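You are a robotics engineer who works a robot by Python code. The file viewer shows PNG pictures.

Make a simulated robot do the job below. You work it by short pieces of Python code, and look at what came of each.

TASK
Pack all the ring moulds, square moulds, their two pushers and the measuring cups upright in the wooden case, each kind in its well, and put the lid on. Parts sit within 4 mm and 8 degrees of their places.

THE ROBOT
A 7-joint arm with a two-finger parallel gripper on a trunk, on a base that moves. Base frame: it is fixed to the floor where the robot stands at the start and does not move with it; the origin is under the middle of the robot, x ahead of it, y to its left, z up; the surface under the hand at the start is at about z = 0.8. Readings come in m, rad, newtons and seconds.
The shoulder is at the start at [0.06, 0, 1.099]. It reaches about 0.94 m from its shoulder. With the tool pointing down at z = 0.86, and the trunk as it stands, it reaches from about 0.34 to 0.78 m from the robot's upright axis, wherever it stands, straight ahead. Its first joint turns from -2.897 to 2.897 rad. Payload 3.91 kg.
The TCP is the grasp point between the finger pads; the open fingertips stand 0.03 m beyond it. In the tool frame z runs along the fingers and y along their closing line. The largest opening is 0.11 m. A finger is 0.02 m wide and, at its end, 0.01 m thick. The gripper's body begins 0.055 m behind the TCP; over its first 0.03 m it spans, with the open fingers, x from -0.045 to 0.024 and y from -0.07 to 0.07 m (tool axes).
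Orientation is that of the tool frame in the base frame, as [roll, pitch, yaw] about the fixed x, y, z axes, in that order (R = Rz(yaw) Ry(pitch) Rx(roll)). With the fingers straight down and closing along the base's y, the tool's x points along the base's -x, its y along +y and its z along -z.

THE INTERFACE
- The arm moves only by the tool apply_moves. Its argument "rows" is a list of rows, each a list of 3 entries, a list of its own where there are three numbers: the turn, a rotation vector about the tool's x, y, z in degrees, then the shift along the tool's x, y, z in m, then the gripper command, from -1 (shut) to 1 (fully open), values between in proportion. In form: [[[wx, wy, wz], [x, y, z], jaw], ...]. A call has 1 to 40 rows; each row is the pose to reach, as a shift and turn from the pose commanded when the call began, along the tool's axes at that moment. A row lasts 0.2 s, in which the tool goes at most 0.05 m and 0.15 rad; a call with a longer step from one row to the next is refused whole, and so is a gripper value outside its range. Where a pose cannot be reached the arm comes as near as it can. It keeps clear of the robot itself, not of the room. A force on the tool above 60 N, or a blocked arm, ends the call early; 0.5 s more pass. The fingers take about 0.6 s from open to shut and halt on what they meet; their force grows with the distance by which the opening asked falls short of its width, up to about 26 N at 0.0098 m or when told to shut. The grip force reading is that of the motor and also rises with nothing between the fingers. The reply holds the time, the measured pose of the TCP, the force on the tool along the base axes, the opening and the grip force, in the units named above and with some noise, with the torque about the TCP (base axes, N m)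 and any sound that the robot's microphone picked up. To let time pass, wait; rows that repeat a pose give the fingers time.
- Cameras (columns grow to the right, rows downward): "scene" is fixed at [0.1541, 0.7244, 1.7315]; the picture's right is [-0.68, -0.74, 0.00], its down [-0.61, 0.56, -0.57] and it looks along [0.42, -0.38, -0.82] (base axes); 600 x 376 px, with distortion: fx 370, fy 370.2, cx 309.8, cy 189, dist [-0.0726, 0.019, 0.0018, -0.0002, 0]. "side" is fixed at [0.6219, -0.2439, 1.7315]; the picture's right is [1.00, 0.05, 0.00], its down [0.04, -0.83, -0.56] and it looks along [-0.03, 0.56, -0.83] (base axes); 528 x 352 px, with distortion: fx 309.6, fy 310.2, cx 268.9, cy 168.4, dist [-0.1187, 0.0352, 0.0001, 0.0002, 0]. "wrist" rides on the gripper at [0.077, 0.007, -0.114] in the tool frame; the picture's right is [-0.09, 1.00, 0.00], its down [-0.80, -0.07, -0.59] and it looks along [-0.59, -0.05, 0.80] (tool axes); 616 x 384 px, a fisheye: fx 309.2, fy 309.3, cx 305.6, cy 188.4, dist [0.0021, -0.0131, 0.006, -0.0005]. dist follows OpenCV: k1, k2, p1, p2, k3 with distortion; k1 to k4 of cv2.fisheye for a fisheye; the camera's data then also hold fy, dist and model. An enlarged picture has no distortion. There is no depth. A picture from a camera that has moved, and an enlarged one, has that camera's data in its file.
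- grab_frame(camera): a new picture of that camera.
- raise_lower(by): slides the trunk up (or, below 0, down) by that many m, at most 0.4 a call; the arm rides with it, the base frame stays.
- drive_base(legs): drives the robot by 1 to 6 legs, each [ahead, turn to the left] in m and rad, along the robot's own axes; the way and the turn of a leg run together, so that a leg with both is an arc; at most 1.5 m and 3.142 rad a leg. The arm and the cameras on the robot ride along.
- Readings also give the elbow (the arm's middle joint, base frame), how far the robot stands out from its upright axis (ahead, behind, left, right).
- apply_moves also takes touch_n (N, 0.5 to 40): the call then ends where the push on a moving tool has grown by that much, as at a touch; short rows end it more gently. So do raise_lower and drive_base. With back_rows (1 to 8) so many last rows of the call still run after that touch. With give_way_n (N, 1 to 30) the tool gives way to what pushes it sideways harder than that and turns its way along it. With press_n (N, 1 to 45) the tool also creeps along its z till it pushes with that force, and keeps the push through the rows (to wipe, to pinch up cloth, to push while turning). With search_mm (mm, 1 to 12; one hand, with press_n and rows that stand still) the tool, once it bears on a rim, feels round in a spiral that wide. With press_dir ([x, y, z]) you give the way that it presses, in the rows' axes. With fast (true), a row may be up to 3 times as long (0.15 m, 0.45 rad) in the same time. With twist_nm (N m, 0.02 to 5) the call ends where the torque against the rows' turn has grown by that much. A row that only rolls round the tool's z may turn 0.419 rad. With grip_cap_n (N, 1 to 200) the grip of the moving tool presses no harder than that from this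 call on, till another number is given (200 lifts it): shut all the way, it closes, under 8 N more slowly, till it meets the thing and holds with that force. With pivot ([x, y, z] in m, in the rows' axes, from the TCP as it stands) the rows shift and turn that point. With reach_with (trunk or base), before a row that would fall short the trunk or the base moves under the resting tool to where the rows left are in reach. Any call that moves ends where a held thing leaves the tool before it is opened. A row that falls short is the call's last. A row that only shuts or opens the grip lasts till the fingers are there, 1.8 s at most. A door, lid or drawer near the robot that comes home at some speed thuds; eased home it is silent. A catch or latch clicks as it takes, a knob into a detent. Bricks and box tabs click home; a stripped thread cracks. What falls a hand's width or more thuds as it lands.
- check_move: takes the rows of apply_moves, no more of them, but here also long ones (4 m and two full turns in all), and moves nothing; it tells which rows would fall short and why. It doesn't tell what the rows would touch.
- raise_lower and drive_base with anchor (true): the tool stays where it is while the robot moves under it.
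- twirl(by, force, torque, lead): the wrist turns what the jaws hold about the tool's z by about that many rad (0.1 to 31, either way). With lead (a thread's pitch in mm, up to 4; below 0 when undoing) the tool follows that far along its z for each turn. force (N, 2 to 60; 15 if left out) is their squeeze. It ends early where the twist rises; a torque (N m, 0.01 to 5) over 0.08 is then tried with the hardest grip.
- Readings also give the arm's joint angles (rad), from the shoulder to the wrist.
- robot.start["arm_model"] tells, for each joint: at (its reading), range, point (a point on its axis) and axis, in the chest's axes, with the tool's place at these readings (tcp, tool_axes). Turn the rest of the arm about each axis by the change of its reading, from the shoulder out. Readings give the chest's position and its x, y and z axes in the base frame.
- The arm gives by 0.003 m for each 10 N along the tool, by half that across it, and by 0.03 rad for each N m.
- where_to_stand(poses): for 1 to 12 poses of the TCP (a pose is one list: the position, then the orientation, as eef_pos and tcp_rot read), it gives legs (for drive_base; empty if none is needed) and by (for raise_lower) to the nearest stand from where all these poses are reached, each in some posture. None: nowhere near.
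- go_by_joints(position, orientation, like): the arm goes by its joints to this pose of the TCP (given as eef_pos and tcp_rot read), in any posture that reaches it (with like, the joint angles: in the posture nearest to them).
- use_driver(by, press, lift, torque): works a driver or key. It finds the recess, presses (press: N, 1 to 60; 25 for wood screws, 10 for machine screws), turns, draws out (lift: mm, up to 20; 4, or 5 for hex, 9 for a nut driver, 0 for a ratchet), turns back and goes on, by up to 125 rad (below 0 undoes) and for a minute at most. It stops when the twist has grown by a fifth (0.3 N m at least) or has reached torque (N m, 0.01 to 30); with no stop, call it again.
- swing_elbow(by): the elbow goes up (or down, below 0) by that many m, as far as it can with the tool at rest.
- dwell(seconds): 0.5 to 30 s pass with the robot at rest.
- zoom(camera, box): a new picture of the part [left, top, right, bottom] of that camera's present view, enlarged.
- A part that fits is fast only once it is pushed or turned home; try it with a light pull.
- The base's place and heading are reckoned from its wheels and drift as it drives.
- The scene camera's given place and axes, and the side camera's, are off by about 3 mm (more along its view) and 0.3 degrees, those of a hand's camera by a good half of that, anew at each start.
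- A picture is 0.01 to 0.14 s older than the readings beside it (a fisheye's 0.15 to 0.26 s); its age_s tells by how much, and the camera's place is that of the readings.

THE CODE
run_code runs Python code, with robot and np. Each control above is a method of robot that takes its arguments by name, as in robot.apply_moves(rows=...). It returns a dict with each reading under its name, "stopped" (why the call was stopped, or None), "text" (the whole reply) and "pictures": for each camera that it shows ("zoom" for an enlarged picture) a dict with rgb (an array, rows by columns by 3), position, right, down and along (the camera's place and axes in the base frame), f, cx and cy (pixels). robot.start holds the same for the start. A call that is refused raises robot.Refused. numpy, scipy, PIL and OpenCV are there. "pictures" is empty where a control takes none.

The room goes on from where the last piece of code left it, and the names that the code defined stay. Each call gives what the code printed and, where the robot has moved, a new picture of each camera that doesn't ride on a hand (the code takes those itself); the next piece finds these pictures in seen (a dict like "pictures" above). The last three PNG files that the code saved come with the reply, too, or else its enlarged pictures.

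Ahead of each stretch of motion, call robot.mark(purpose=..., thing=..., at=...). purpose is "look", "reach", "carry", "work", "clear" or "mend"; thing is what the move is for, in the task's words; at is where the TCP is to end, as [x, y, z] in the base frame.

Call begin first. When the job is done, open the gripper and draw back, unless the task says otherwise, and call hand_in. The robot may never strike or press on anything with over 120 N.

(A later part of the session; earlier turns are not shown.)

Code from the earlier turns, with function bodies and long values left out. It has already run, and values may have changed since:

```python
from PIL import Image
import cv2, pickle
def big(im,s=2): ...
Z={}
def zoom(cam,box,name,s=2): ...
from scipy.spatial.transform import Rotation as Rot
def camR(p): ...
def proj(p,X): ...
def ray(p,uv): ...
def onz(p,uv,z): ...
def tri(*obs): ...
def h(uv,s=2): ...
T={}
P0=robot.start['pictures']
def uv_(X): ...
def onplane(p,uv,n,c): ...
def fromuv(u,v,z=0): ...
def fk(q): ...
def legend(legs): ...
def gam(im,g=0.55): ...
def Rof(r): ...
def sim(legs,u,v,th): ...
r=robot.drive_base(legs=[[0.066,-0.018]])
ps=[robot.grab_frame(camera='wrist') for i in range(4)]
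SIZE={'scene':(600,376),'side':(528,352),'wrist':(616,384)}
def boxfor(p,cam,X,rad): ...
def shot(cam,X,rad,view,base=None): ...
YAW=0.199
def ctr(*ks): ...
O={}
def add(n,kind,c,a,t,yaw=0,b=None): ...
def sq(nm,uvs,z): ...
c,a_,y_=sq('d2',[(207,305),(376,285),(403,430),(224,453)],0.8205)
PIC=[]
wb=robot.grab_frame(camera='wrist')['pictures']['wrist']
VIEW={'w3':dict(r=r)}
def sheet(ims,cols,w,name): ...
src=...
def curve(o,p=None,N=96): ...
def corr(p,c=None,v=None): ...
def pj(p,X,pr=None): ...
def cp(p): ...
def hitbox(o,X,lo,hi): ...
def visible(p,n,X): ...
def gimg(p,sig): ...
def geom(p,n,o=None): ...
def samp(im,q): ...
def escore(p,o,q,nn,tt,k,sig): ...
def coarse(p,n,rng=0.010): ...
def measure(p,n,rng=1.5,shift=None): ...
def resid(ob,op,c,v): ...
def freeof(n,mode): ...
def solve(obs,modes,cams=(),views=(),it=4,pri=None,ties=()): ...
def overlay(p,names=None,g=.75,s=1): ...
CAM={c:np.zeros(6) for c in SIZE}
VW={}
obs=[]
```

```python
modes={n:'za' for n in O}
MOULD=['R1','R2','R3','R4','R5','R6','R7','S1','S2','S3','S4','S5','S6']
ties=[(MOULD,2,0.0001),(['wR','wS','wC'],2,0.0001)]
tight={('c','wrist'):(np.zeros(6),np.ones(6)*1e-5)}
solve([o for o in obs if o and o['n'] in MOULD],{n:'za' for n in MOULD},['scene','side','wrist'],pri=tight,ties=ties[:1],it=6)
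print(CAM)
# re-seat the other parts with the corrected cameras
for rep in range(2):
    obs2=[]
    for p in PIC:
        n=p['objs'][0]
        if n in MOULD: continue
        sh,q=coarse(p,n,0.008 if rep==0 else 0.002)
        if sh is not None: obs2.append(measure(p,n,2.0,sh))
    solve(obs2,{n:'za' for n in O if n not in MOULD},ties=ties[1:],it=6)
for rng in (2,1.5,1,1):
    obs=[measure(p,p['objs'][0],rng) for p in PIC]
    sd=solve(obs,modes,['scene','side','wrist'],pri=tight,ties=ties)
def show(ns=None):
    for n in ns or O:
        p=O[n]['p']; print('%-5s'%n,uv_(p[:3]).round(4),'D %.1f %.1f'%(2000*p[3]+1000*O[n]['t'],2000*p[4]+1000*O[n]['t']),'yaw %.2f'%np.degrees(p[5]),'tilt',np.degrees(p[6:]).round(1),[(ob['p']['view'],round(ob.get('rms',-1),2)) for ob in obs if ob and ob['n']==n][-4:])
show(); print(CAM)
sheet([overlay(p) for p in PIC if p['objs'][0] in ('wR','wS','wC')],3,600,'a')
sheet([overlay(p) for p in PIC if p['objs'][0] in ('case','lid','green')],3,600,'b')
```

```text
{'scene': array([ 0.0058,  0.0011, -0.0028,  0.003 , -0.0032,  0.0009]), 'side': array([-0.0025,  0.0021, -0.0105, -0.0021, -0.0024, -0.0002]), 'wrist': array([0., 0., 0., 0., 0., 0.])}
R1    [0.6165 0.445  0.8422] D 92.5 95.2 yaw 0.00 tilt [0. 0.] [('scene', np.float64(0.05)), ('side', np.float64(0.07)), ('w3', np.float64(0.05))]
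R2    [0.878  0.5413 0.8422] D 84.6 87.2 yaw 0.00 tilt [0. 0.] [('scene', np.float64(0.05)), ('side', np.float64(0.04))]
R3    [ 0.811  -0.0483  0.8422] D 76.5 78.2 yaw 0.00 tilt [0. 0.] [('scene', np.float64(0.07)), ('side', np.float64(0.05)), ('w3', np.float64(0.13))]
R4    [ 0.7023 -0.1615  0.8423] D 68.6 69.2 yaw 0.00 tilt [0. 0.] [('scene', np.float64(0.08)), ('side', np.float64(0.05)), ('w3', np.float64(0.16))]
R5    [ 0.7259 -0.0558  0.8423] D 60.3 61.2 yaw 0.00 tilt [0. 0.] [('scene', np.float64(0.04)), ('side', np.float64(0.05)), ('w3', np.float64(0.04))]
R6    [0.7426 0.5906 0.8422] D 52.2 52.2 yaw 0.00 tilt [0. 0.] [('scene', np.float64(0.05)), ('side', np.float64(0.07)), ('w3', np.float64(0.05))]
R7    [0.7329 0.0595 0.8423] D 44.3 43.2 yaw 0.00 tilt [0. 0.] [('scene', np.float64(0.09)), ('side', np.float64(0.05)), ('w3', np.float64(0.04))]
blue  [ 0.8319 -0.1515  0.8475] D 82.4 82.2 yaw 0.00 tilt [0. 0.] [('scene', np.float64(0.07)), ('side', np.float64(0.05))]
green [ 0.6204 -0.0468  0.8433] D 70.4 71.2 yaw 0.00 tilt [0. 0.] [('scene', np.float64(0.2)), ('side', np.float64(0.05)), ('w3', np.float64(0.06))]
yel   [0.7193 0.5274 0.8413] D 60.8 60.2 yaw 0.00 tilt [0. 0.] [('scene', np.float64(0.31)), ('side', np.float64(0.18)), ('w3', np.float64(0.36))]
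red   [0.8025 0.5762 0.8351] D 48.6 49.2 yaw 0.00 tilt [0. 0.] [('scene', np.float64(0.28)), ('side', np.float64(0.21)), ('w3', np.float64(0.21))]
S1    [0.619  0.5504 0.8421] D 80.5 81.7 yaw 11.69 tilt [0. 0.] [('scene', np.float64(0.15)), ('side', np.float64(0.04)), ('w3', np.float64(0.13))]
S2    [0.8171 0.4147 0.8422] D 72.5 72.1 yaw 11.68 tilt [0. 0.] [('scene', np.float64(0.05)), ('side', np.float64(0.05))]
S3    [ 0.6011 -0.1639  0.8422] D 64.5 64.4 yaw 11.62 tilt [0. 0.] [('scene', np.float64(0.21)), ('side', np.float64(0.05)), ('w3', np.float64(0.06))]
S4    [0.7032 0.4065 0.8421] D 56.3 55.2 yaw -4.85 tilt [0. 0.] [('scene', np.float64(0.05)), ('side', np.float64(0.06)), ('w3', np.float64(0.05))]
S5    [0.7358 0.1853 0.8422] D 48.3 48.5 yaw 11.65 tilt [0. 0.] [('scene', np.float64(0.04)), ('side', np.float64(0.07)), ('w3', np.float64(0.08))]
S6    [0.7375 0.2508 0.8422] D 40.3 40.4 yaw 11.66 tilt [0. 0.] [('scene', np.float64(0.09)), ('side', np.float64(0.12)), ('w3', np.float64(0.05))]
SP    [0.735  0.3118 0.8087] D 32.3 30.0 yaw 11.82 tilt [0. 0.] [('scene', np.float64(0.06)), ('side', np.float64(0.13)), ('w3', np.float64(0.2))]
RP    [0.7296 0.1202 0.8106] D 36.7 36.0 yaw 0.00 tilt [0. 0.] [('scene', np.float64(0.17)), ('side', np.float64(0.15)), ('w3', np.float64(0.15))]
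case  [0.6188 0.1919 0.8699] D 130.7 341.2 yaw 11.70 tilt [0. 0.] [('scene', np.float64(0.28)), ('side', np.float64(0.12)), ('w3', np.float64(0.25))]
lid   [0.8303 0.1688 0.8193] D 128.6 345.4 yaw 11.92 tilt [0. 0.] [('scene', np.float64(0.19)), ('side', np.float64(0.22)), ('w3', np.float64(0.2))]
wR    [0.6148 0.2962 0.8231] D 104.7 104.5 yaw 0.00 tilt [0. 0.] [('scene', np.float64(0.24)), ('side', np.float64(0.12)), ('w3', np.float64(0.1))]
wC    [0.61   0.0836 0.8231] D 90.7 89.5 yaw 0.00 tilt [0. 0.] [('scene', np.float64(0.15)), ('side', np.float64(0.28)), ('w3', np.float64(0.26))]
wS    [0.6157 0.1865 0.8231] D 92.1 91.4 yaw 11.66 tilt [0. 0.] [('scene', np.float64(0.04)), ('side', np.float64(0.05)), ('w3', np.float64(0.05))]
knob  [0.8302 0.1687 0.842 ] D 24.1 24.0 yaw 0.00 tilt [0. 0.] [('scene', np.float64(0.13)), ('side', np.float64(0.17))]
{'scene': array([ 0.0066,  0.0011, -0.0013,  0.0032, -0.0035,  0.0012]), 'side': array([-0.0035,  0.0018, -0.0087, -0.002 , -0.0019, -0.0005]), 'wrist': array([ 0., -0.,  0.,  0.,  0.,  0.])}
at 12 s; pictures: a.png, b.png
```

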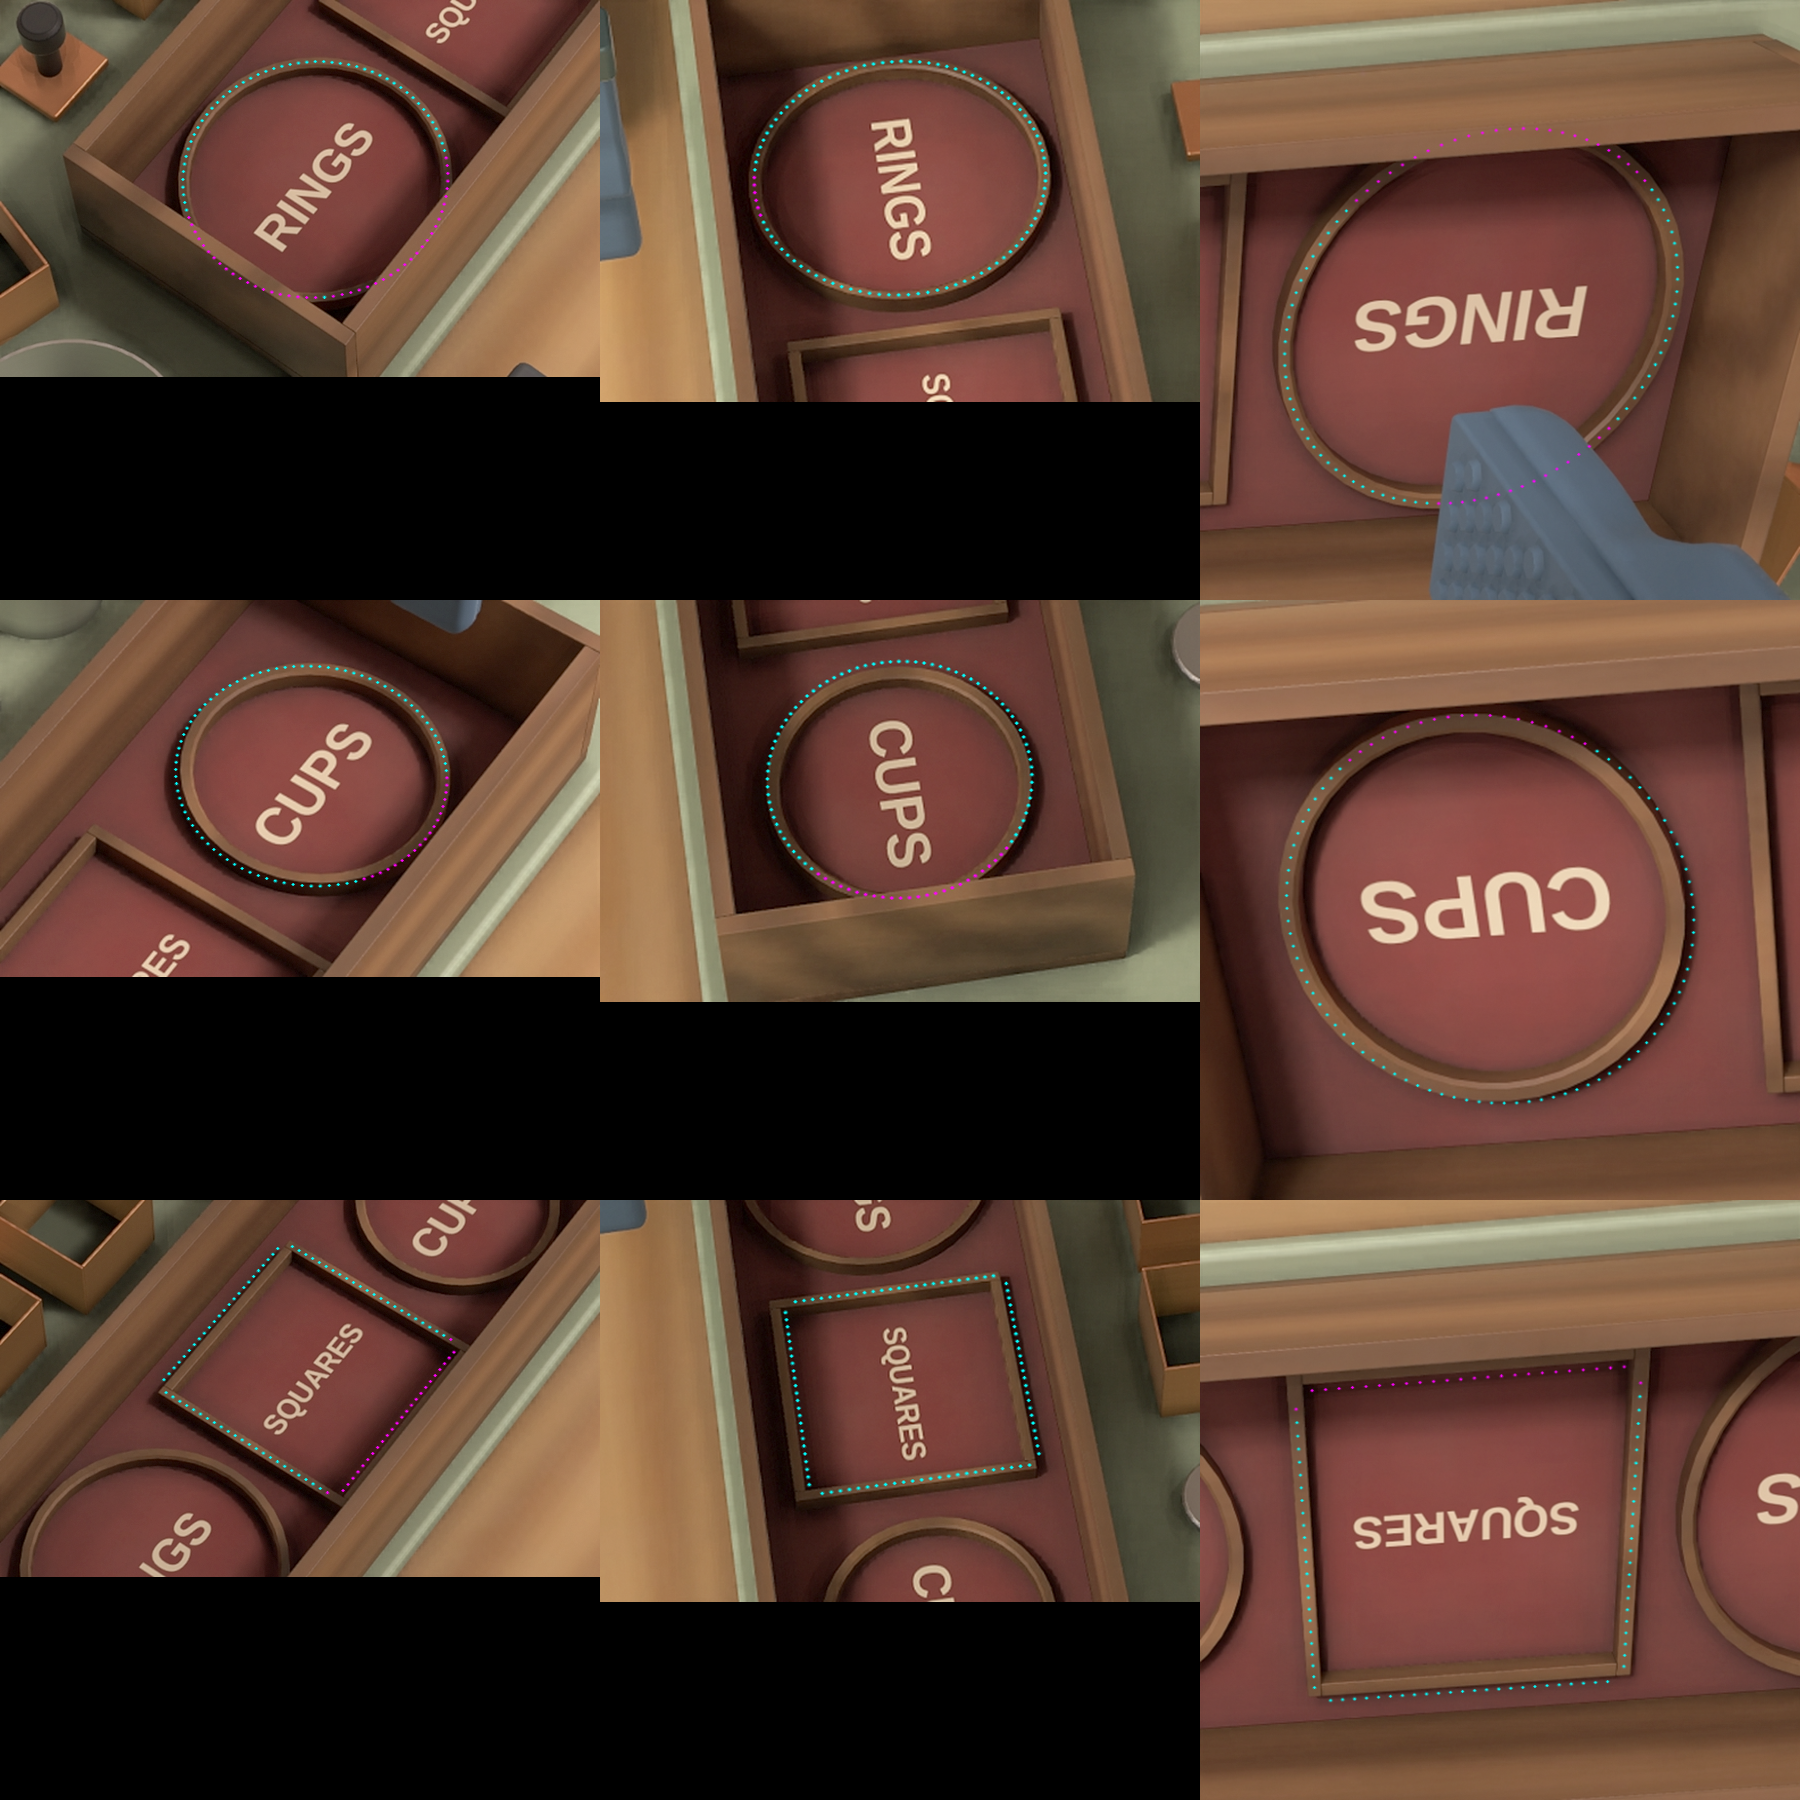

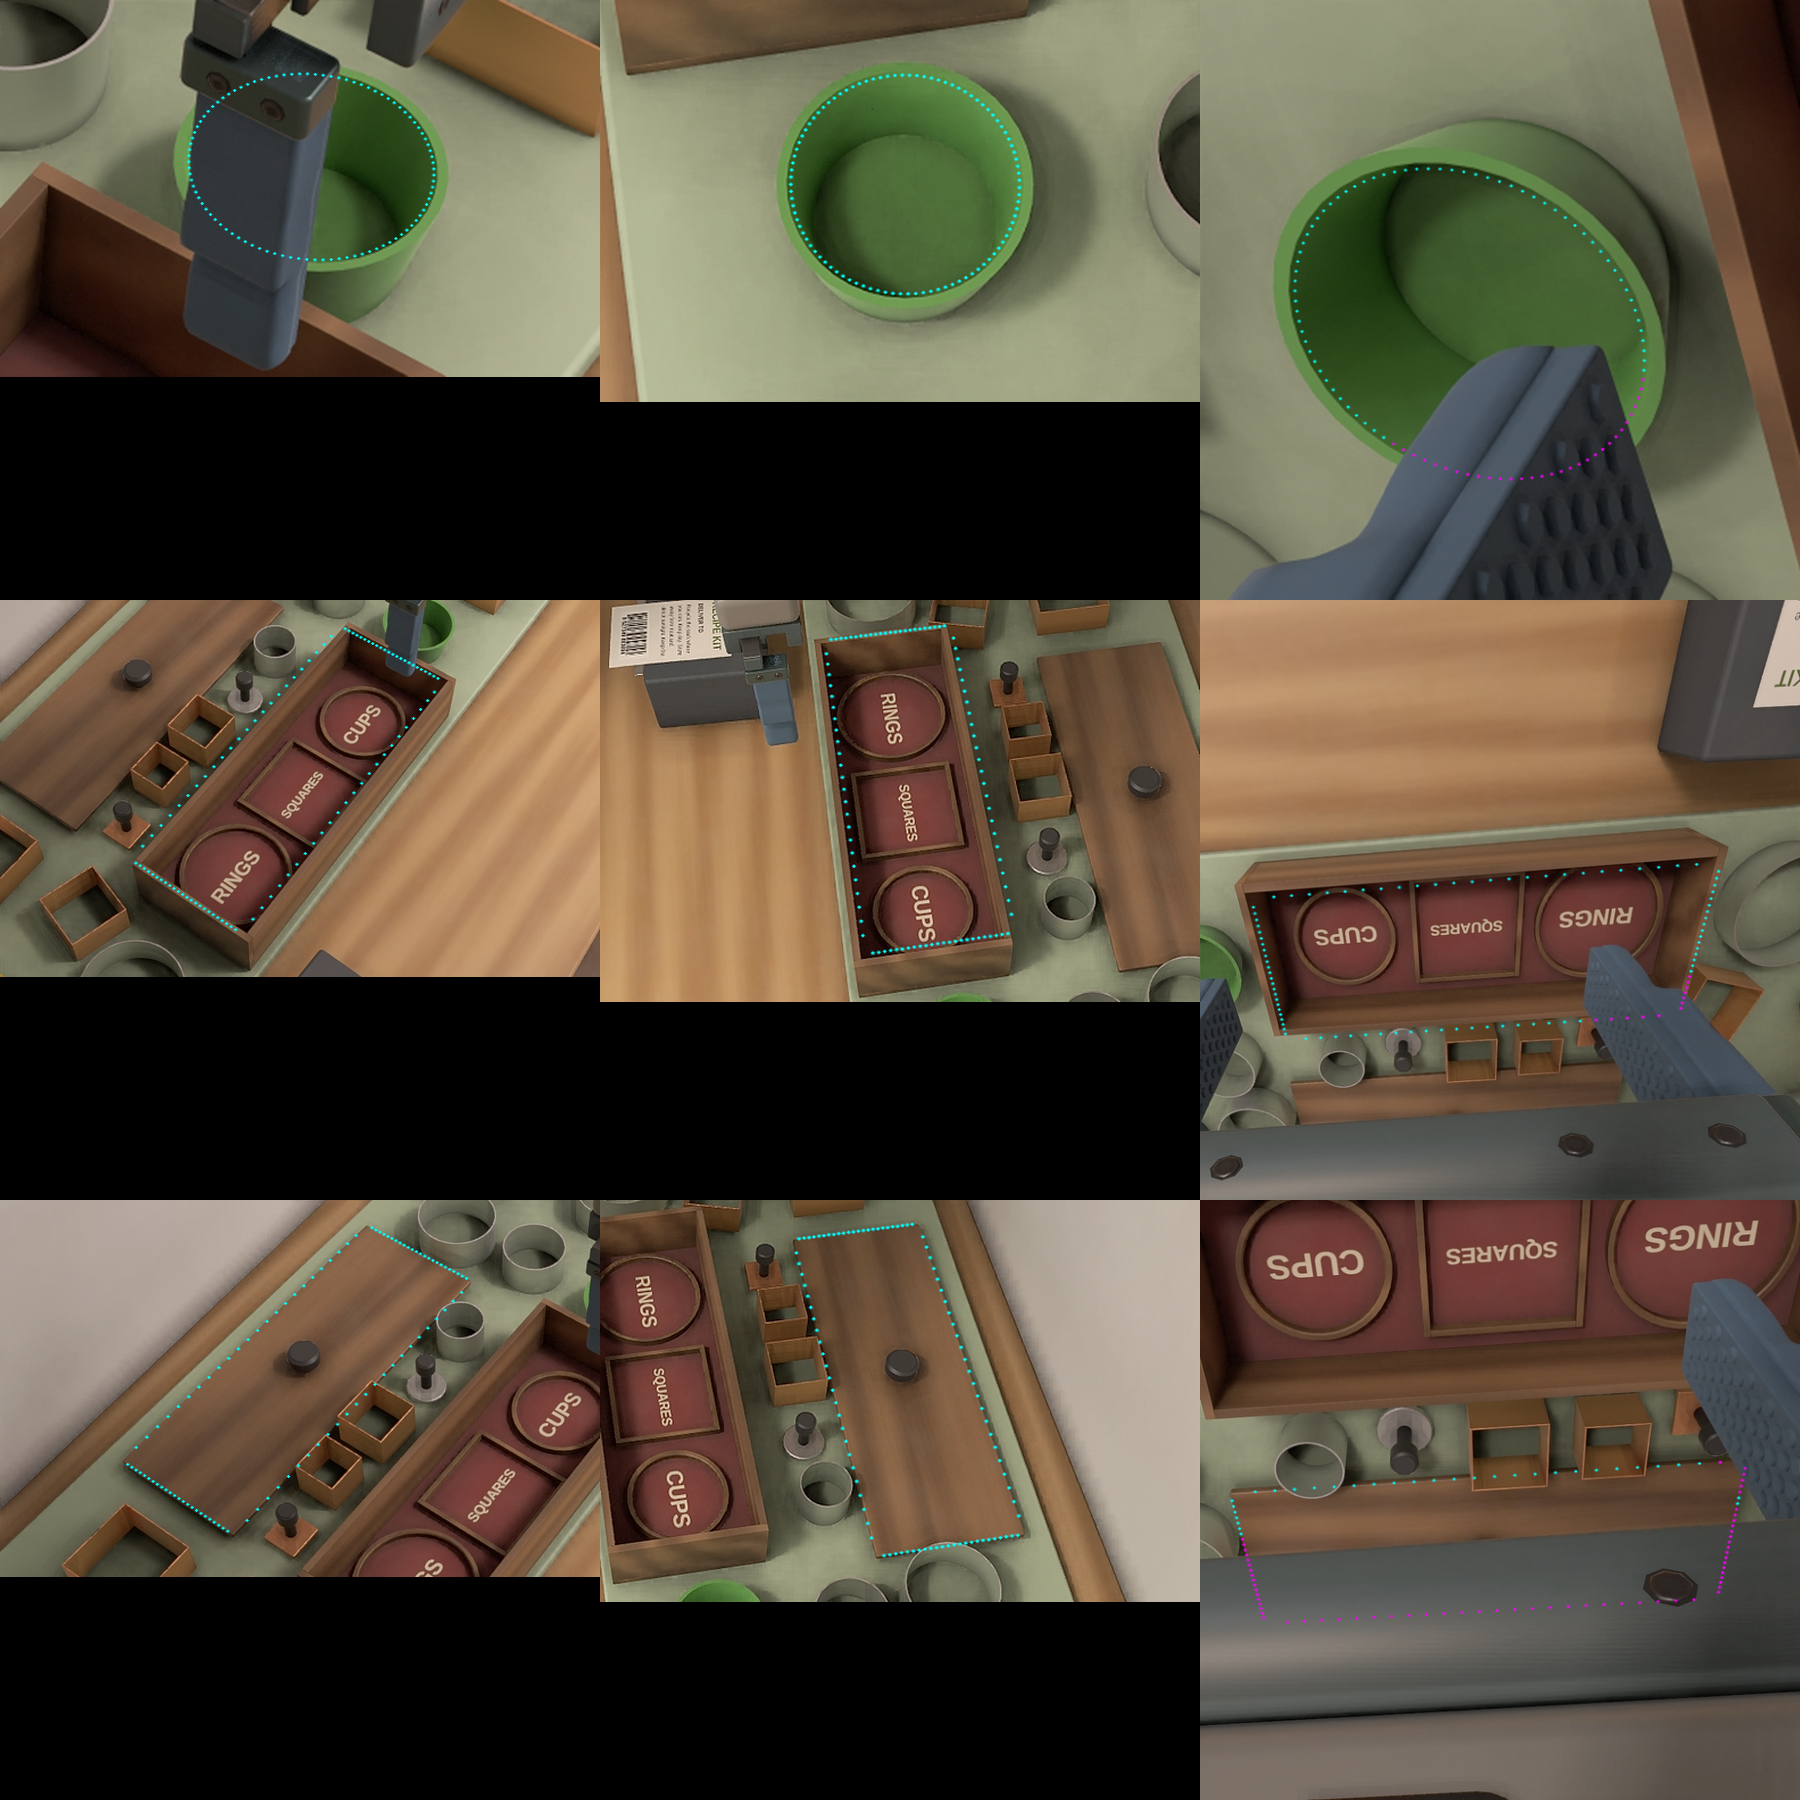

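```python
YAW=np.radians(11.66); U=np.array([np.cos(YAW),np.sin(YAW),0]); V=np.array([-np.sin(YAW),np.cos(YAW),0])
def pic(n,cam,view=None): return [p for p in PIC if n in p['objs'] and p['cam']==cam and (view is None or p['view']==view)][-1]
def ortho(p,c,z,half,res=0.0002,grid=0.01,g=.7):
    hu,hv=(half,half) if np.isscalar(half) else half
    c=uv_(np.array(c)); us=c[0]+np.arange(hu,-hu,-res); vs=c[1]+np.arange(hv,-hv,-res)
    X=us[:,None,None]*U+vs[None,:,None]*V+np.array([0,0,z]); q=pj(p,X.reshape(-1,3)).reshape(len(us),len(vs),2).astype(np.float32)
    im=gam(cv2.remap(p['rgb'],q[...,0],q[...,1],cv2.INTER_CUBIC),g).copy()
    if grid:
        for u in np.arange(np.ceil(us[-1]/grid),us[0]/grid)*grid:
            y=int(round((us[0]-u)/res)); im[y:y+1,::4]=(0,255,255); cv2.putText(im,'%d'%round(u*1000),(0,y-2),0,.4,(255,255,0))
        for v in np.arange(np.ceil(vs[-1]/grid),vs[0]/grid)*grid:
            x=int(round((vs[0]-v)/res)); im[::4,x:x+1]=(0,255,255); cv2.putText(im,'%d'%round(v*1000),(x+2,10),0,.4,(255,255,0))
    return im
def refit(n,mode='za',rngs=(2,1.2,1),pics=None,**kw):
    for rng in rngs:
        ob=[measure(p,n,rng) for p in (pics or [p for p in PIC if n in p['objs']])]; sd=solve(ob,{n:mode},**kw)
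    return [(o['p']['view'],len(o['i']),round(float(o.get('rms',-1)),2)) for o in ob if o]
def show(ns=None):
    for n in ns or O:
        p=O[n]['p']; t=O[n]['t']; print('%-5s'%n,uv_(p[:3]).round(4),'D %.1f'%(2000*p[3]+1000*t),('x %.1f'%(2000*p[4]+1000*t) if O[n]['kind']=='rect' else ''),('yaw %.2f'%np.degrees(p[5]-YAW) if O[n]['kind']!='circ' else ''),('tilt %s'%np.degrees(p[6:]).round(1) if abs(p[6:]).max()>0 else ''))
show()
ims=[ortho(pic(n,c),O[n]['p'][:3],0.8231,0.06) for n in ('wR','wS','wC') for c in ('scene','side','wrist')]
sheet(ims,3,600,'a')
ims=[ortho(pic(n,c),O[n]['p'][:3],O[n]['p'][2],0.05) for n in ('blue','yel','red') for c in ('scene','side')]
sheet(ims,2,500,'b')
```

```text
R1    [0.6051 0.4604 0.8422] D 92.5   
R2    [0.8641 0.5632 0.8422] D 84.6   
R3    [ 0.8119 -0.0279  0.8422] D 76.5   
R4    [ 0.7061 -0.1438  0.8423] D 68.6   
R5    [ 0.7271 -0.0376  0.8423] D 60.3   
R6    [0.7275 0.6091 0.8422] D 52.2   
R7    [0.7312 0.0779 0.8423] D 44.3   
blue  [ 0.8355 -0.1305  0.8475] D 82.4   
green [ 0.6214 -0.0312  0.8433] D 70.4   
yel   [0.7058 0.5453 0.8413] D 60.8   
red   [0.7877 0.5961 0.8351] D 48.6   
S1    [0.605  0.5658 0.8421] D 80.5  yaw 0.03 
S2    [0.8065 0.4351 0.8422] D 72.5  yaw 0.02 
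S3    [ 0.6051 -0.1488  0.8422] D 64.5  yaw -0.04 
S4    [0.6927 0.424  0.8421] D 56.3  yaw -16.51 
S5    [0.731  0.2037 0.8422] D 48.3  yaw -0.01 
S6    [0.731  0.2692 0.8422] D 40.3  yaw -0.00 
SP    [0.7269 0.3301 0.8087] D 32.3  yaw 0.16 
RP    [0.7263 0.1385 0.8106] D 36.7   
case  [0.6138 0.2074 0.8699] D 130.7 x 341.2 yaw 0.04 
lid   [0.8258 0.1896 0.8193] D 128.6 x 345.4 yaw 0.26 
wR    [0.6071 0.3116 0.8231] D 104.7   
wC    [0.6077 0.0989 0.8231] D 90.7   
wS    [0.6108 0.2019 0.8231] D 92.1  yaw 0.00 
knob  [0.8257 0.1895 0.842 ] D 24.1
at 12 s; pictures: a.png, b.png
```

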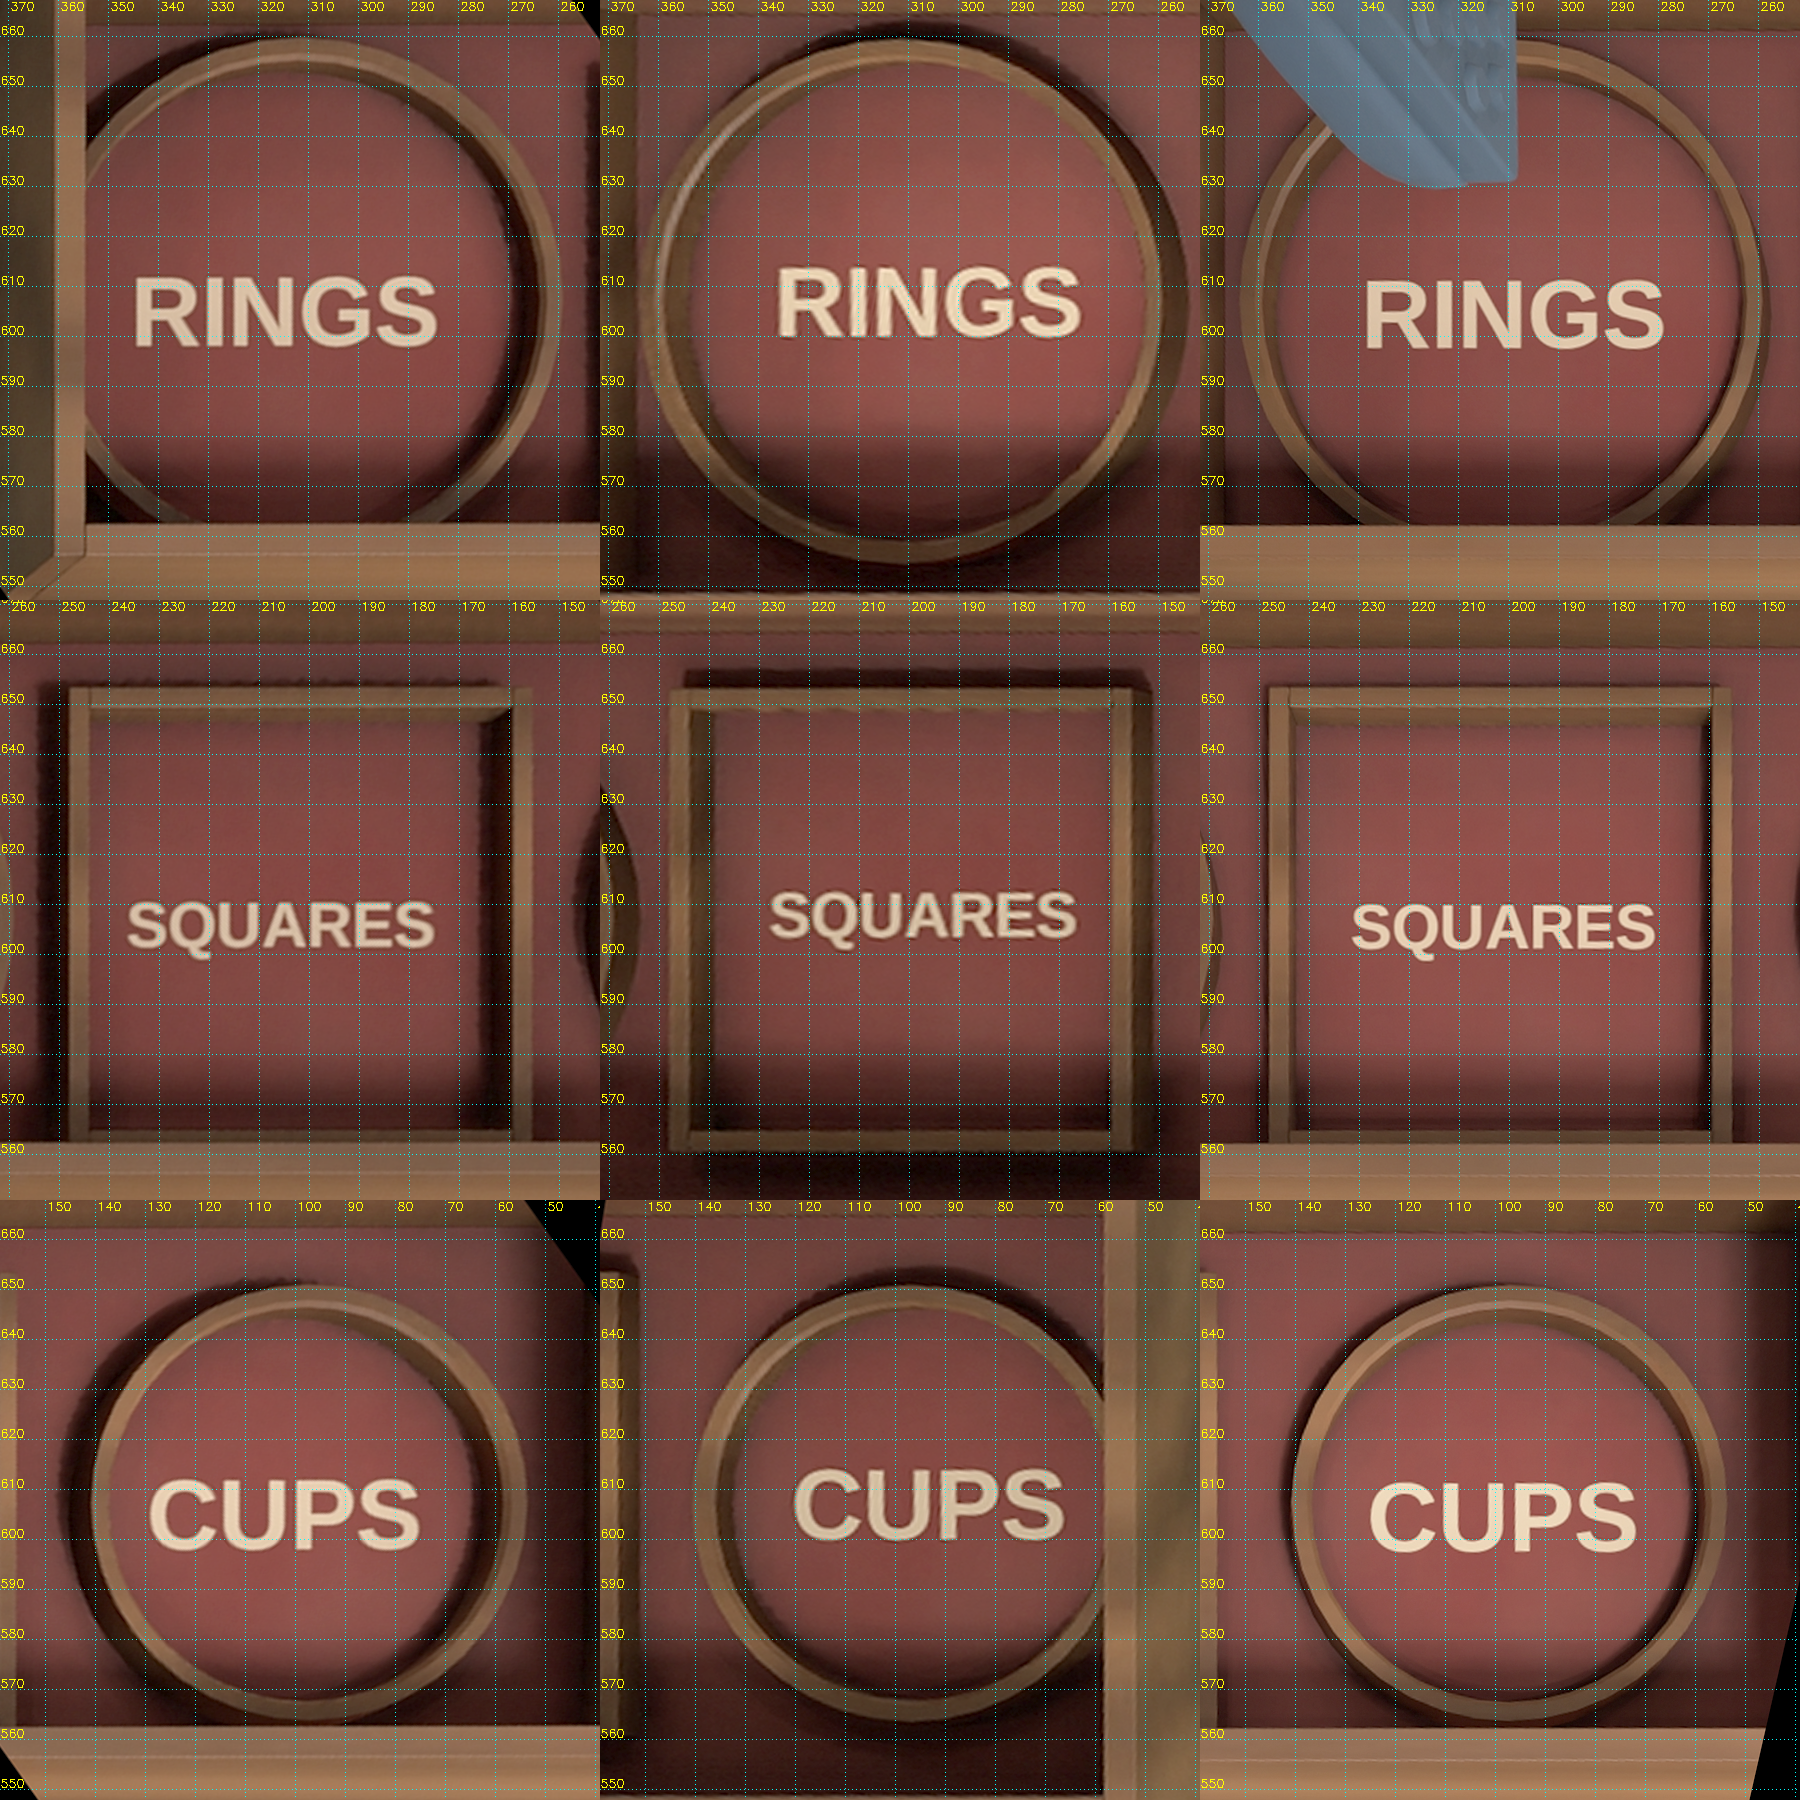

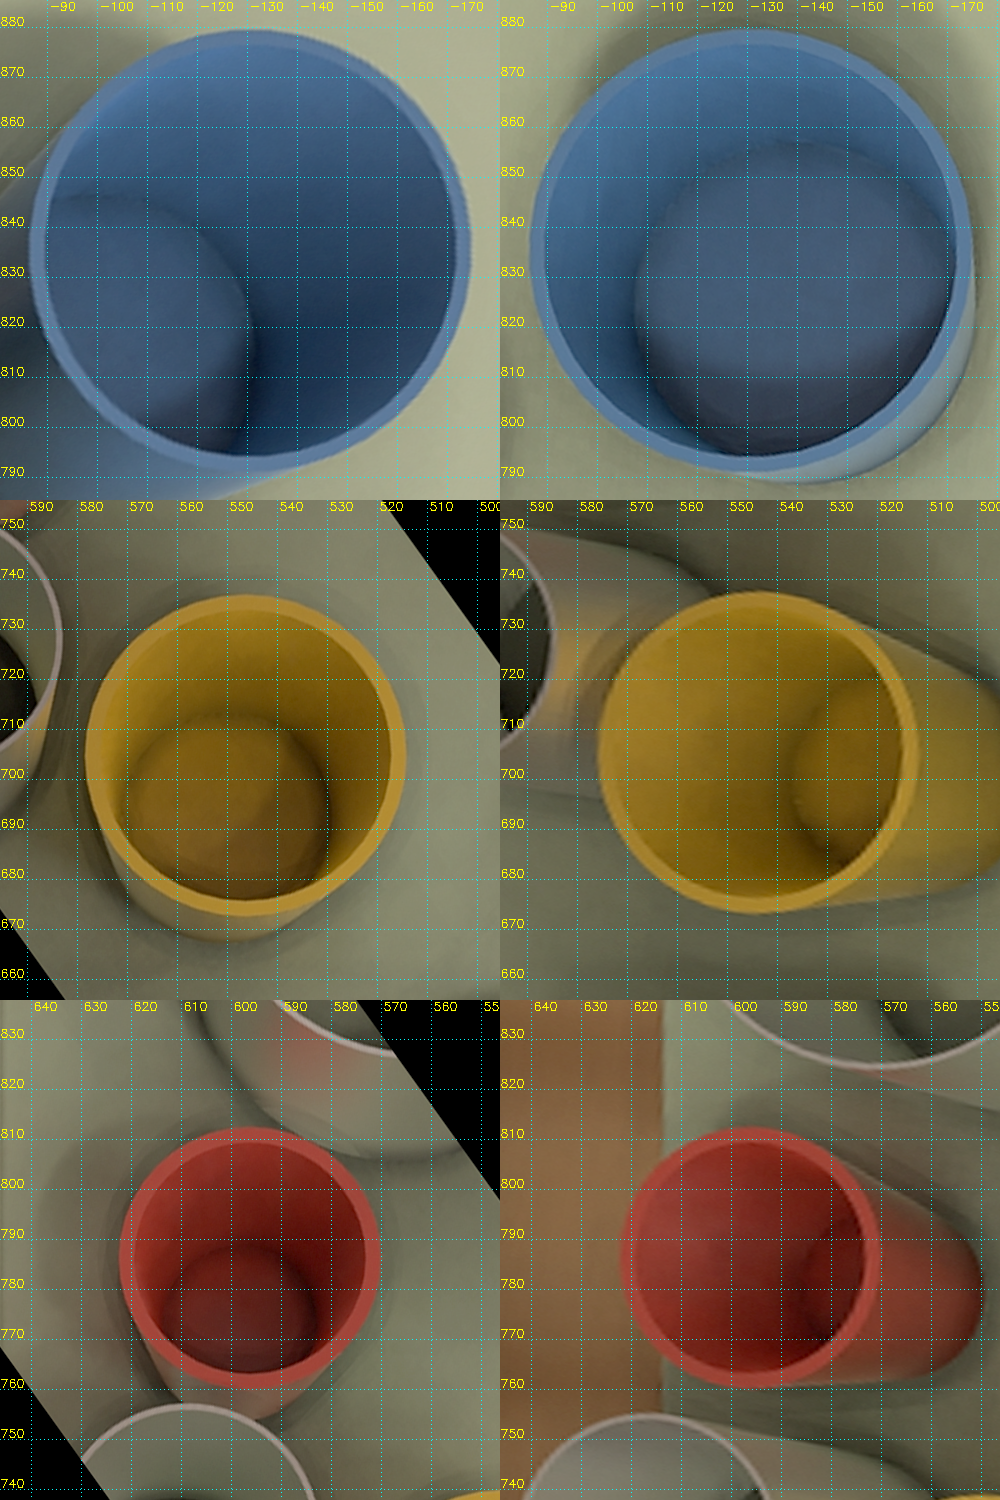

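```python
def seto(n,u,v,z,D,t,D2=None):
    O[n]['t']=t; O[n]['p'][:3]=fromuv(u,v,z); O[n]['p'][3]=(D-t)/2; O[n]['p'][4]=((D2 or D)-t)/2
seto('wS',.6072,.2017,.8231,.0925,.004); seto('wR',.6072,.3117,.8231,.1045,.004); seto('wC',.6072,.0972,.8231,.087,.004)
seto('blue',.8353,-.1307,.8475,.088,.003); seto('green',.6214,-.0312,.8433,.076,.003); seto('yel',.7052,.545,.839,.064,.003); seto('red',.7864,.5963,.8351,.052,.003)
seto('case',.6072,.2074,.871,.129,.006,.341); O['case']['p'][5]=YAW
# sharper pictures of both ends of case and lid
for n in ('case','lid'):
    for dv in (-.13,0,.13):
        for cam in ('scene','side','wrist'):
            p=shot(cam,O[n]['p'][:3]+dv*V,0.085,'w3' if cam=='wrist' else cam,wb if cam=='wrist' else None)
            if p is not None: p['objs']=[n]; PIC.append(p)
for n in ('wS','wR','wC','blue','green','yel','red','case','lid'): print(n,refit(n))
for rng in (1,1):
    obs=[measure(p,p['objs'][0],rng) for p in PIC]
    sd=solve(obs,modes,['scene','side','wrist'],pri=tight,ties=ties)
show()
# floor height from the lettering
for n in ('wR','wC'):
    best=[]
    for z in np.arange(.810,.8205,.0005):
        a,b=[ortho(pic(n,c),O[n]['p'][:3],z,(.015,.033),grid=0)[...,1].astype(float) for c in('scene','side')]
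        best.append((np.corrcoef(a.ravel(),b.ravel())[0,1],z))
    print(n,max(best))
ims=[overlay(p) for p in PIC if p['objs'][0]=='case'][3:]
sheet(ims,3,600,'a')
ims=[ortho(pic(n,c),O[n]['p'][:3],0.8075,0.05) for n in ('blue','R4','red') for c in ('scene','side')]
sheet(ims,2,500,'b')
```

```text
wS [('scene', 72, 0.04), ('side', 96, 0.06), ('w3', 72, 0.05)]
wR [('scene', 58, 0.15), ('side', 96, 0.12), ('w3', 61, 0.05)]
wC [('scene', 96, 0.08), ('side', 71, 0.09), ('w3', 96, 0.05)]
blue [('scene', 96, 0.04), ('side', 96, 0.05)]
green [('scene', 74, 0.15), ('side', 96, 0.05), ('w3', 67, 0.05)]
yel [('scene', 96, 0.05), ('side', 96, 0.04), ('w3', 96, 0.05)]
red [('scene', 96, 0.06), ('side', 96, 0.04), ('w3', 44, 0.13)]
case [('scene', 94, 0.19), ('side', 96, 0.2), ('w3', 86, 0.24), ('scene', 39, 0.05), ('side', 42, 0.11), ('w3', 42, 0.09), ('scene', 31, 0.05), ('side', 30, 0.19), ('w3', 27, 0.12), ('scene', 45, 0.05), ('side', 45, 0.08), ('w3', 32, 0.06)]
lid [('scene', 93, 0.21), ('side', 93, 0.34), ('w3', 26, 0.31), ('scene', 41, 0.09), ('side', 36, 0.1), ('w3', 13, 0.05), ('scene', 25, 0.05), ('side', 25, 0.07), ('w3', 7, 0.23), ('scene', 42, 0.11), ('side', 43, 0.06)]
R1    [0.605  0.4601 0.8426] D 92.4   
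R2    [0.8637 0.5628 0.8426] D 84.5   
R3    [ 0.8115 -0.0277  0.8426] D 76.4   
R4    [ 0.7058 -0.1435  0.8427] D 68.5   
R5    [ 0.7267 -0.0374  0.8427] D 60.3   
R6    [0.7273 0.6087 0.8426] D 52.2   
R7    [0.7309 0.078  0.8427] D 44.2   
blue  [ 0.835  -0.1302  0.8479] D 88.3   
green [ 0.6212 -0.031   0.8436] D 76.3   
yel   [0.7055 0.5456 0.8396] D 64.2   
red   [0.786  0.5958 0.8356] D 52.1   
S1    [0.6048 0.5654 0.8425] D 80.4  yaw 0.03 
S2    [0.8061 0.4348 0.8426] D 72.5  yaw 0.02 
S3    [ 0.6049 -0.1485  0.8426] D 64.5  yaw -0.04 
S4    [0.6925 0.4238 0.8425] D 56.3  yaw -16.50 
S5    [0.7307 0.2037 0.8426] D 48.3  yaw -0.00 
S6    [0.7307 0.2691 0.8426] D 40.2  yaw -0.01 
SP    [0.7266 0.33   0.8092] D 32.3  yaw -0.01 
RP    [0.726  0.1385 0.8111] D 36.8   
case  [0.6068 0.2067 0.8697] D 128.7 x 339.8 yaw 0.00 
lid   [0.8257 0.1893 0.8195] D 128.3 x 345.0 yaw 0.25 
wR    [0.6069 0.3113 0.8232] D 104.3   
wC    [0.607  0.0972 0.8231] D 86.8   
wS    [0.6069 0.2018 0.8233] D 92.6  yaw 0.00 
knob  [0.8253 0.1894 0.8424] D 24.1   
wR (np.float64(0.9722711028654462), np.float64(0.8159999999999994))
wC (np.float64(0.9641958886691575), np.float64(0.8154999999999994))
at 12 s; pictures: a.png, b.png
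```

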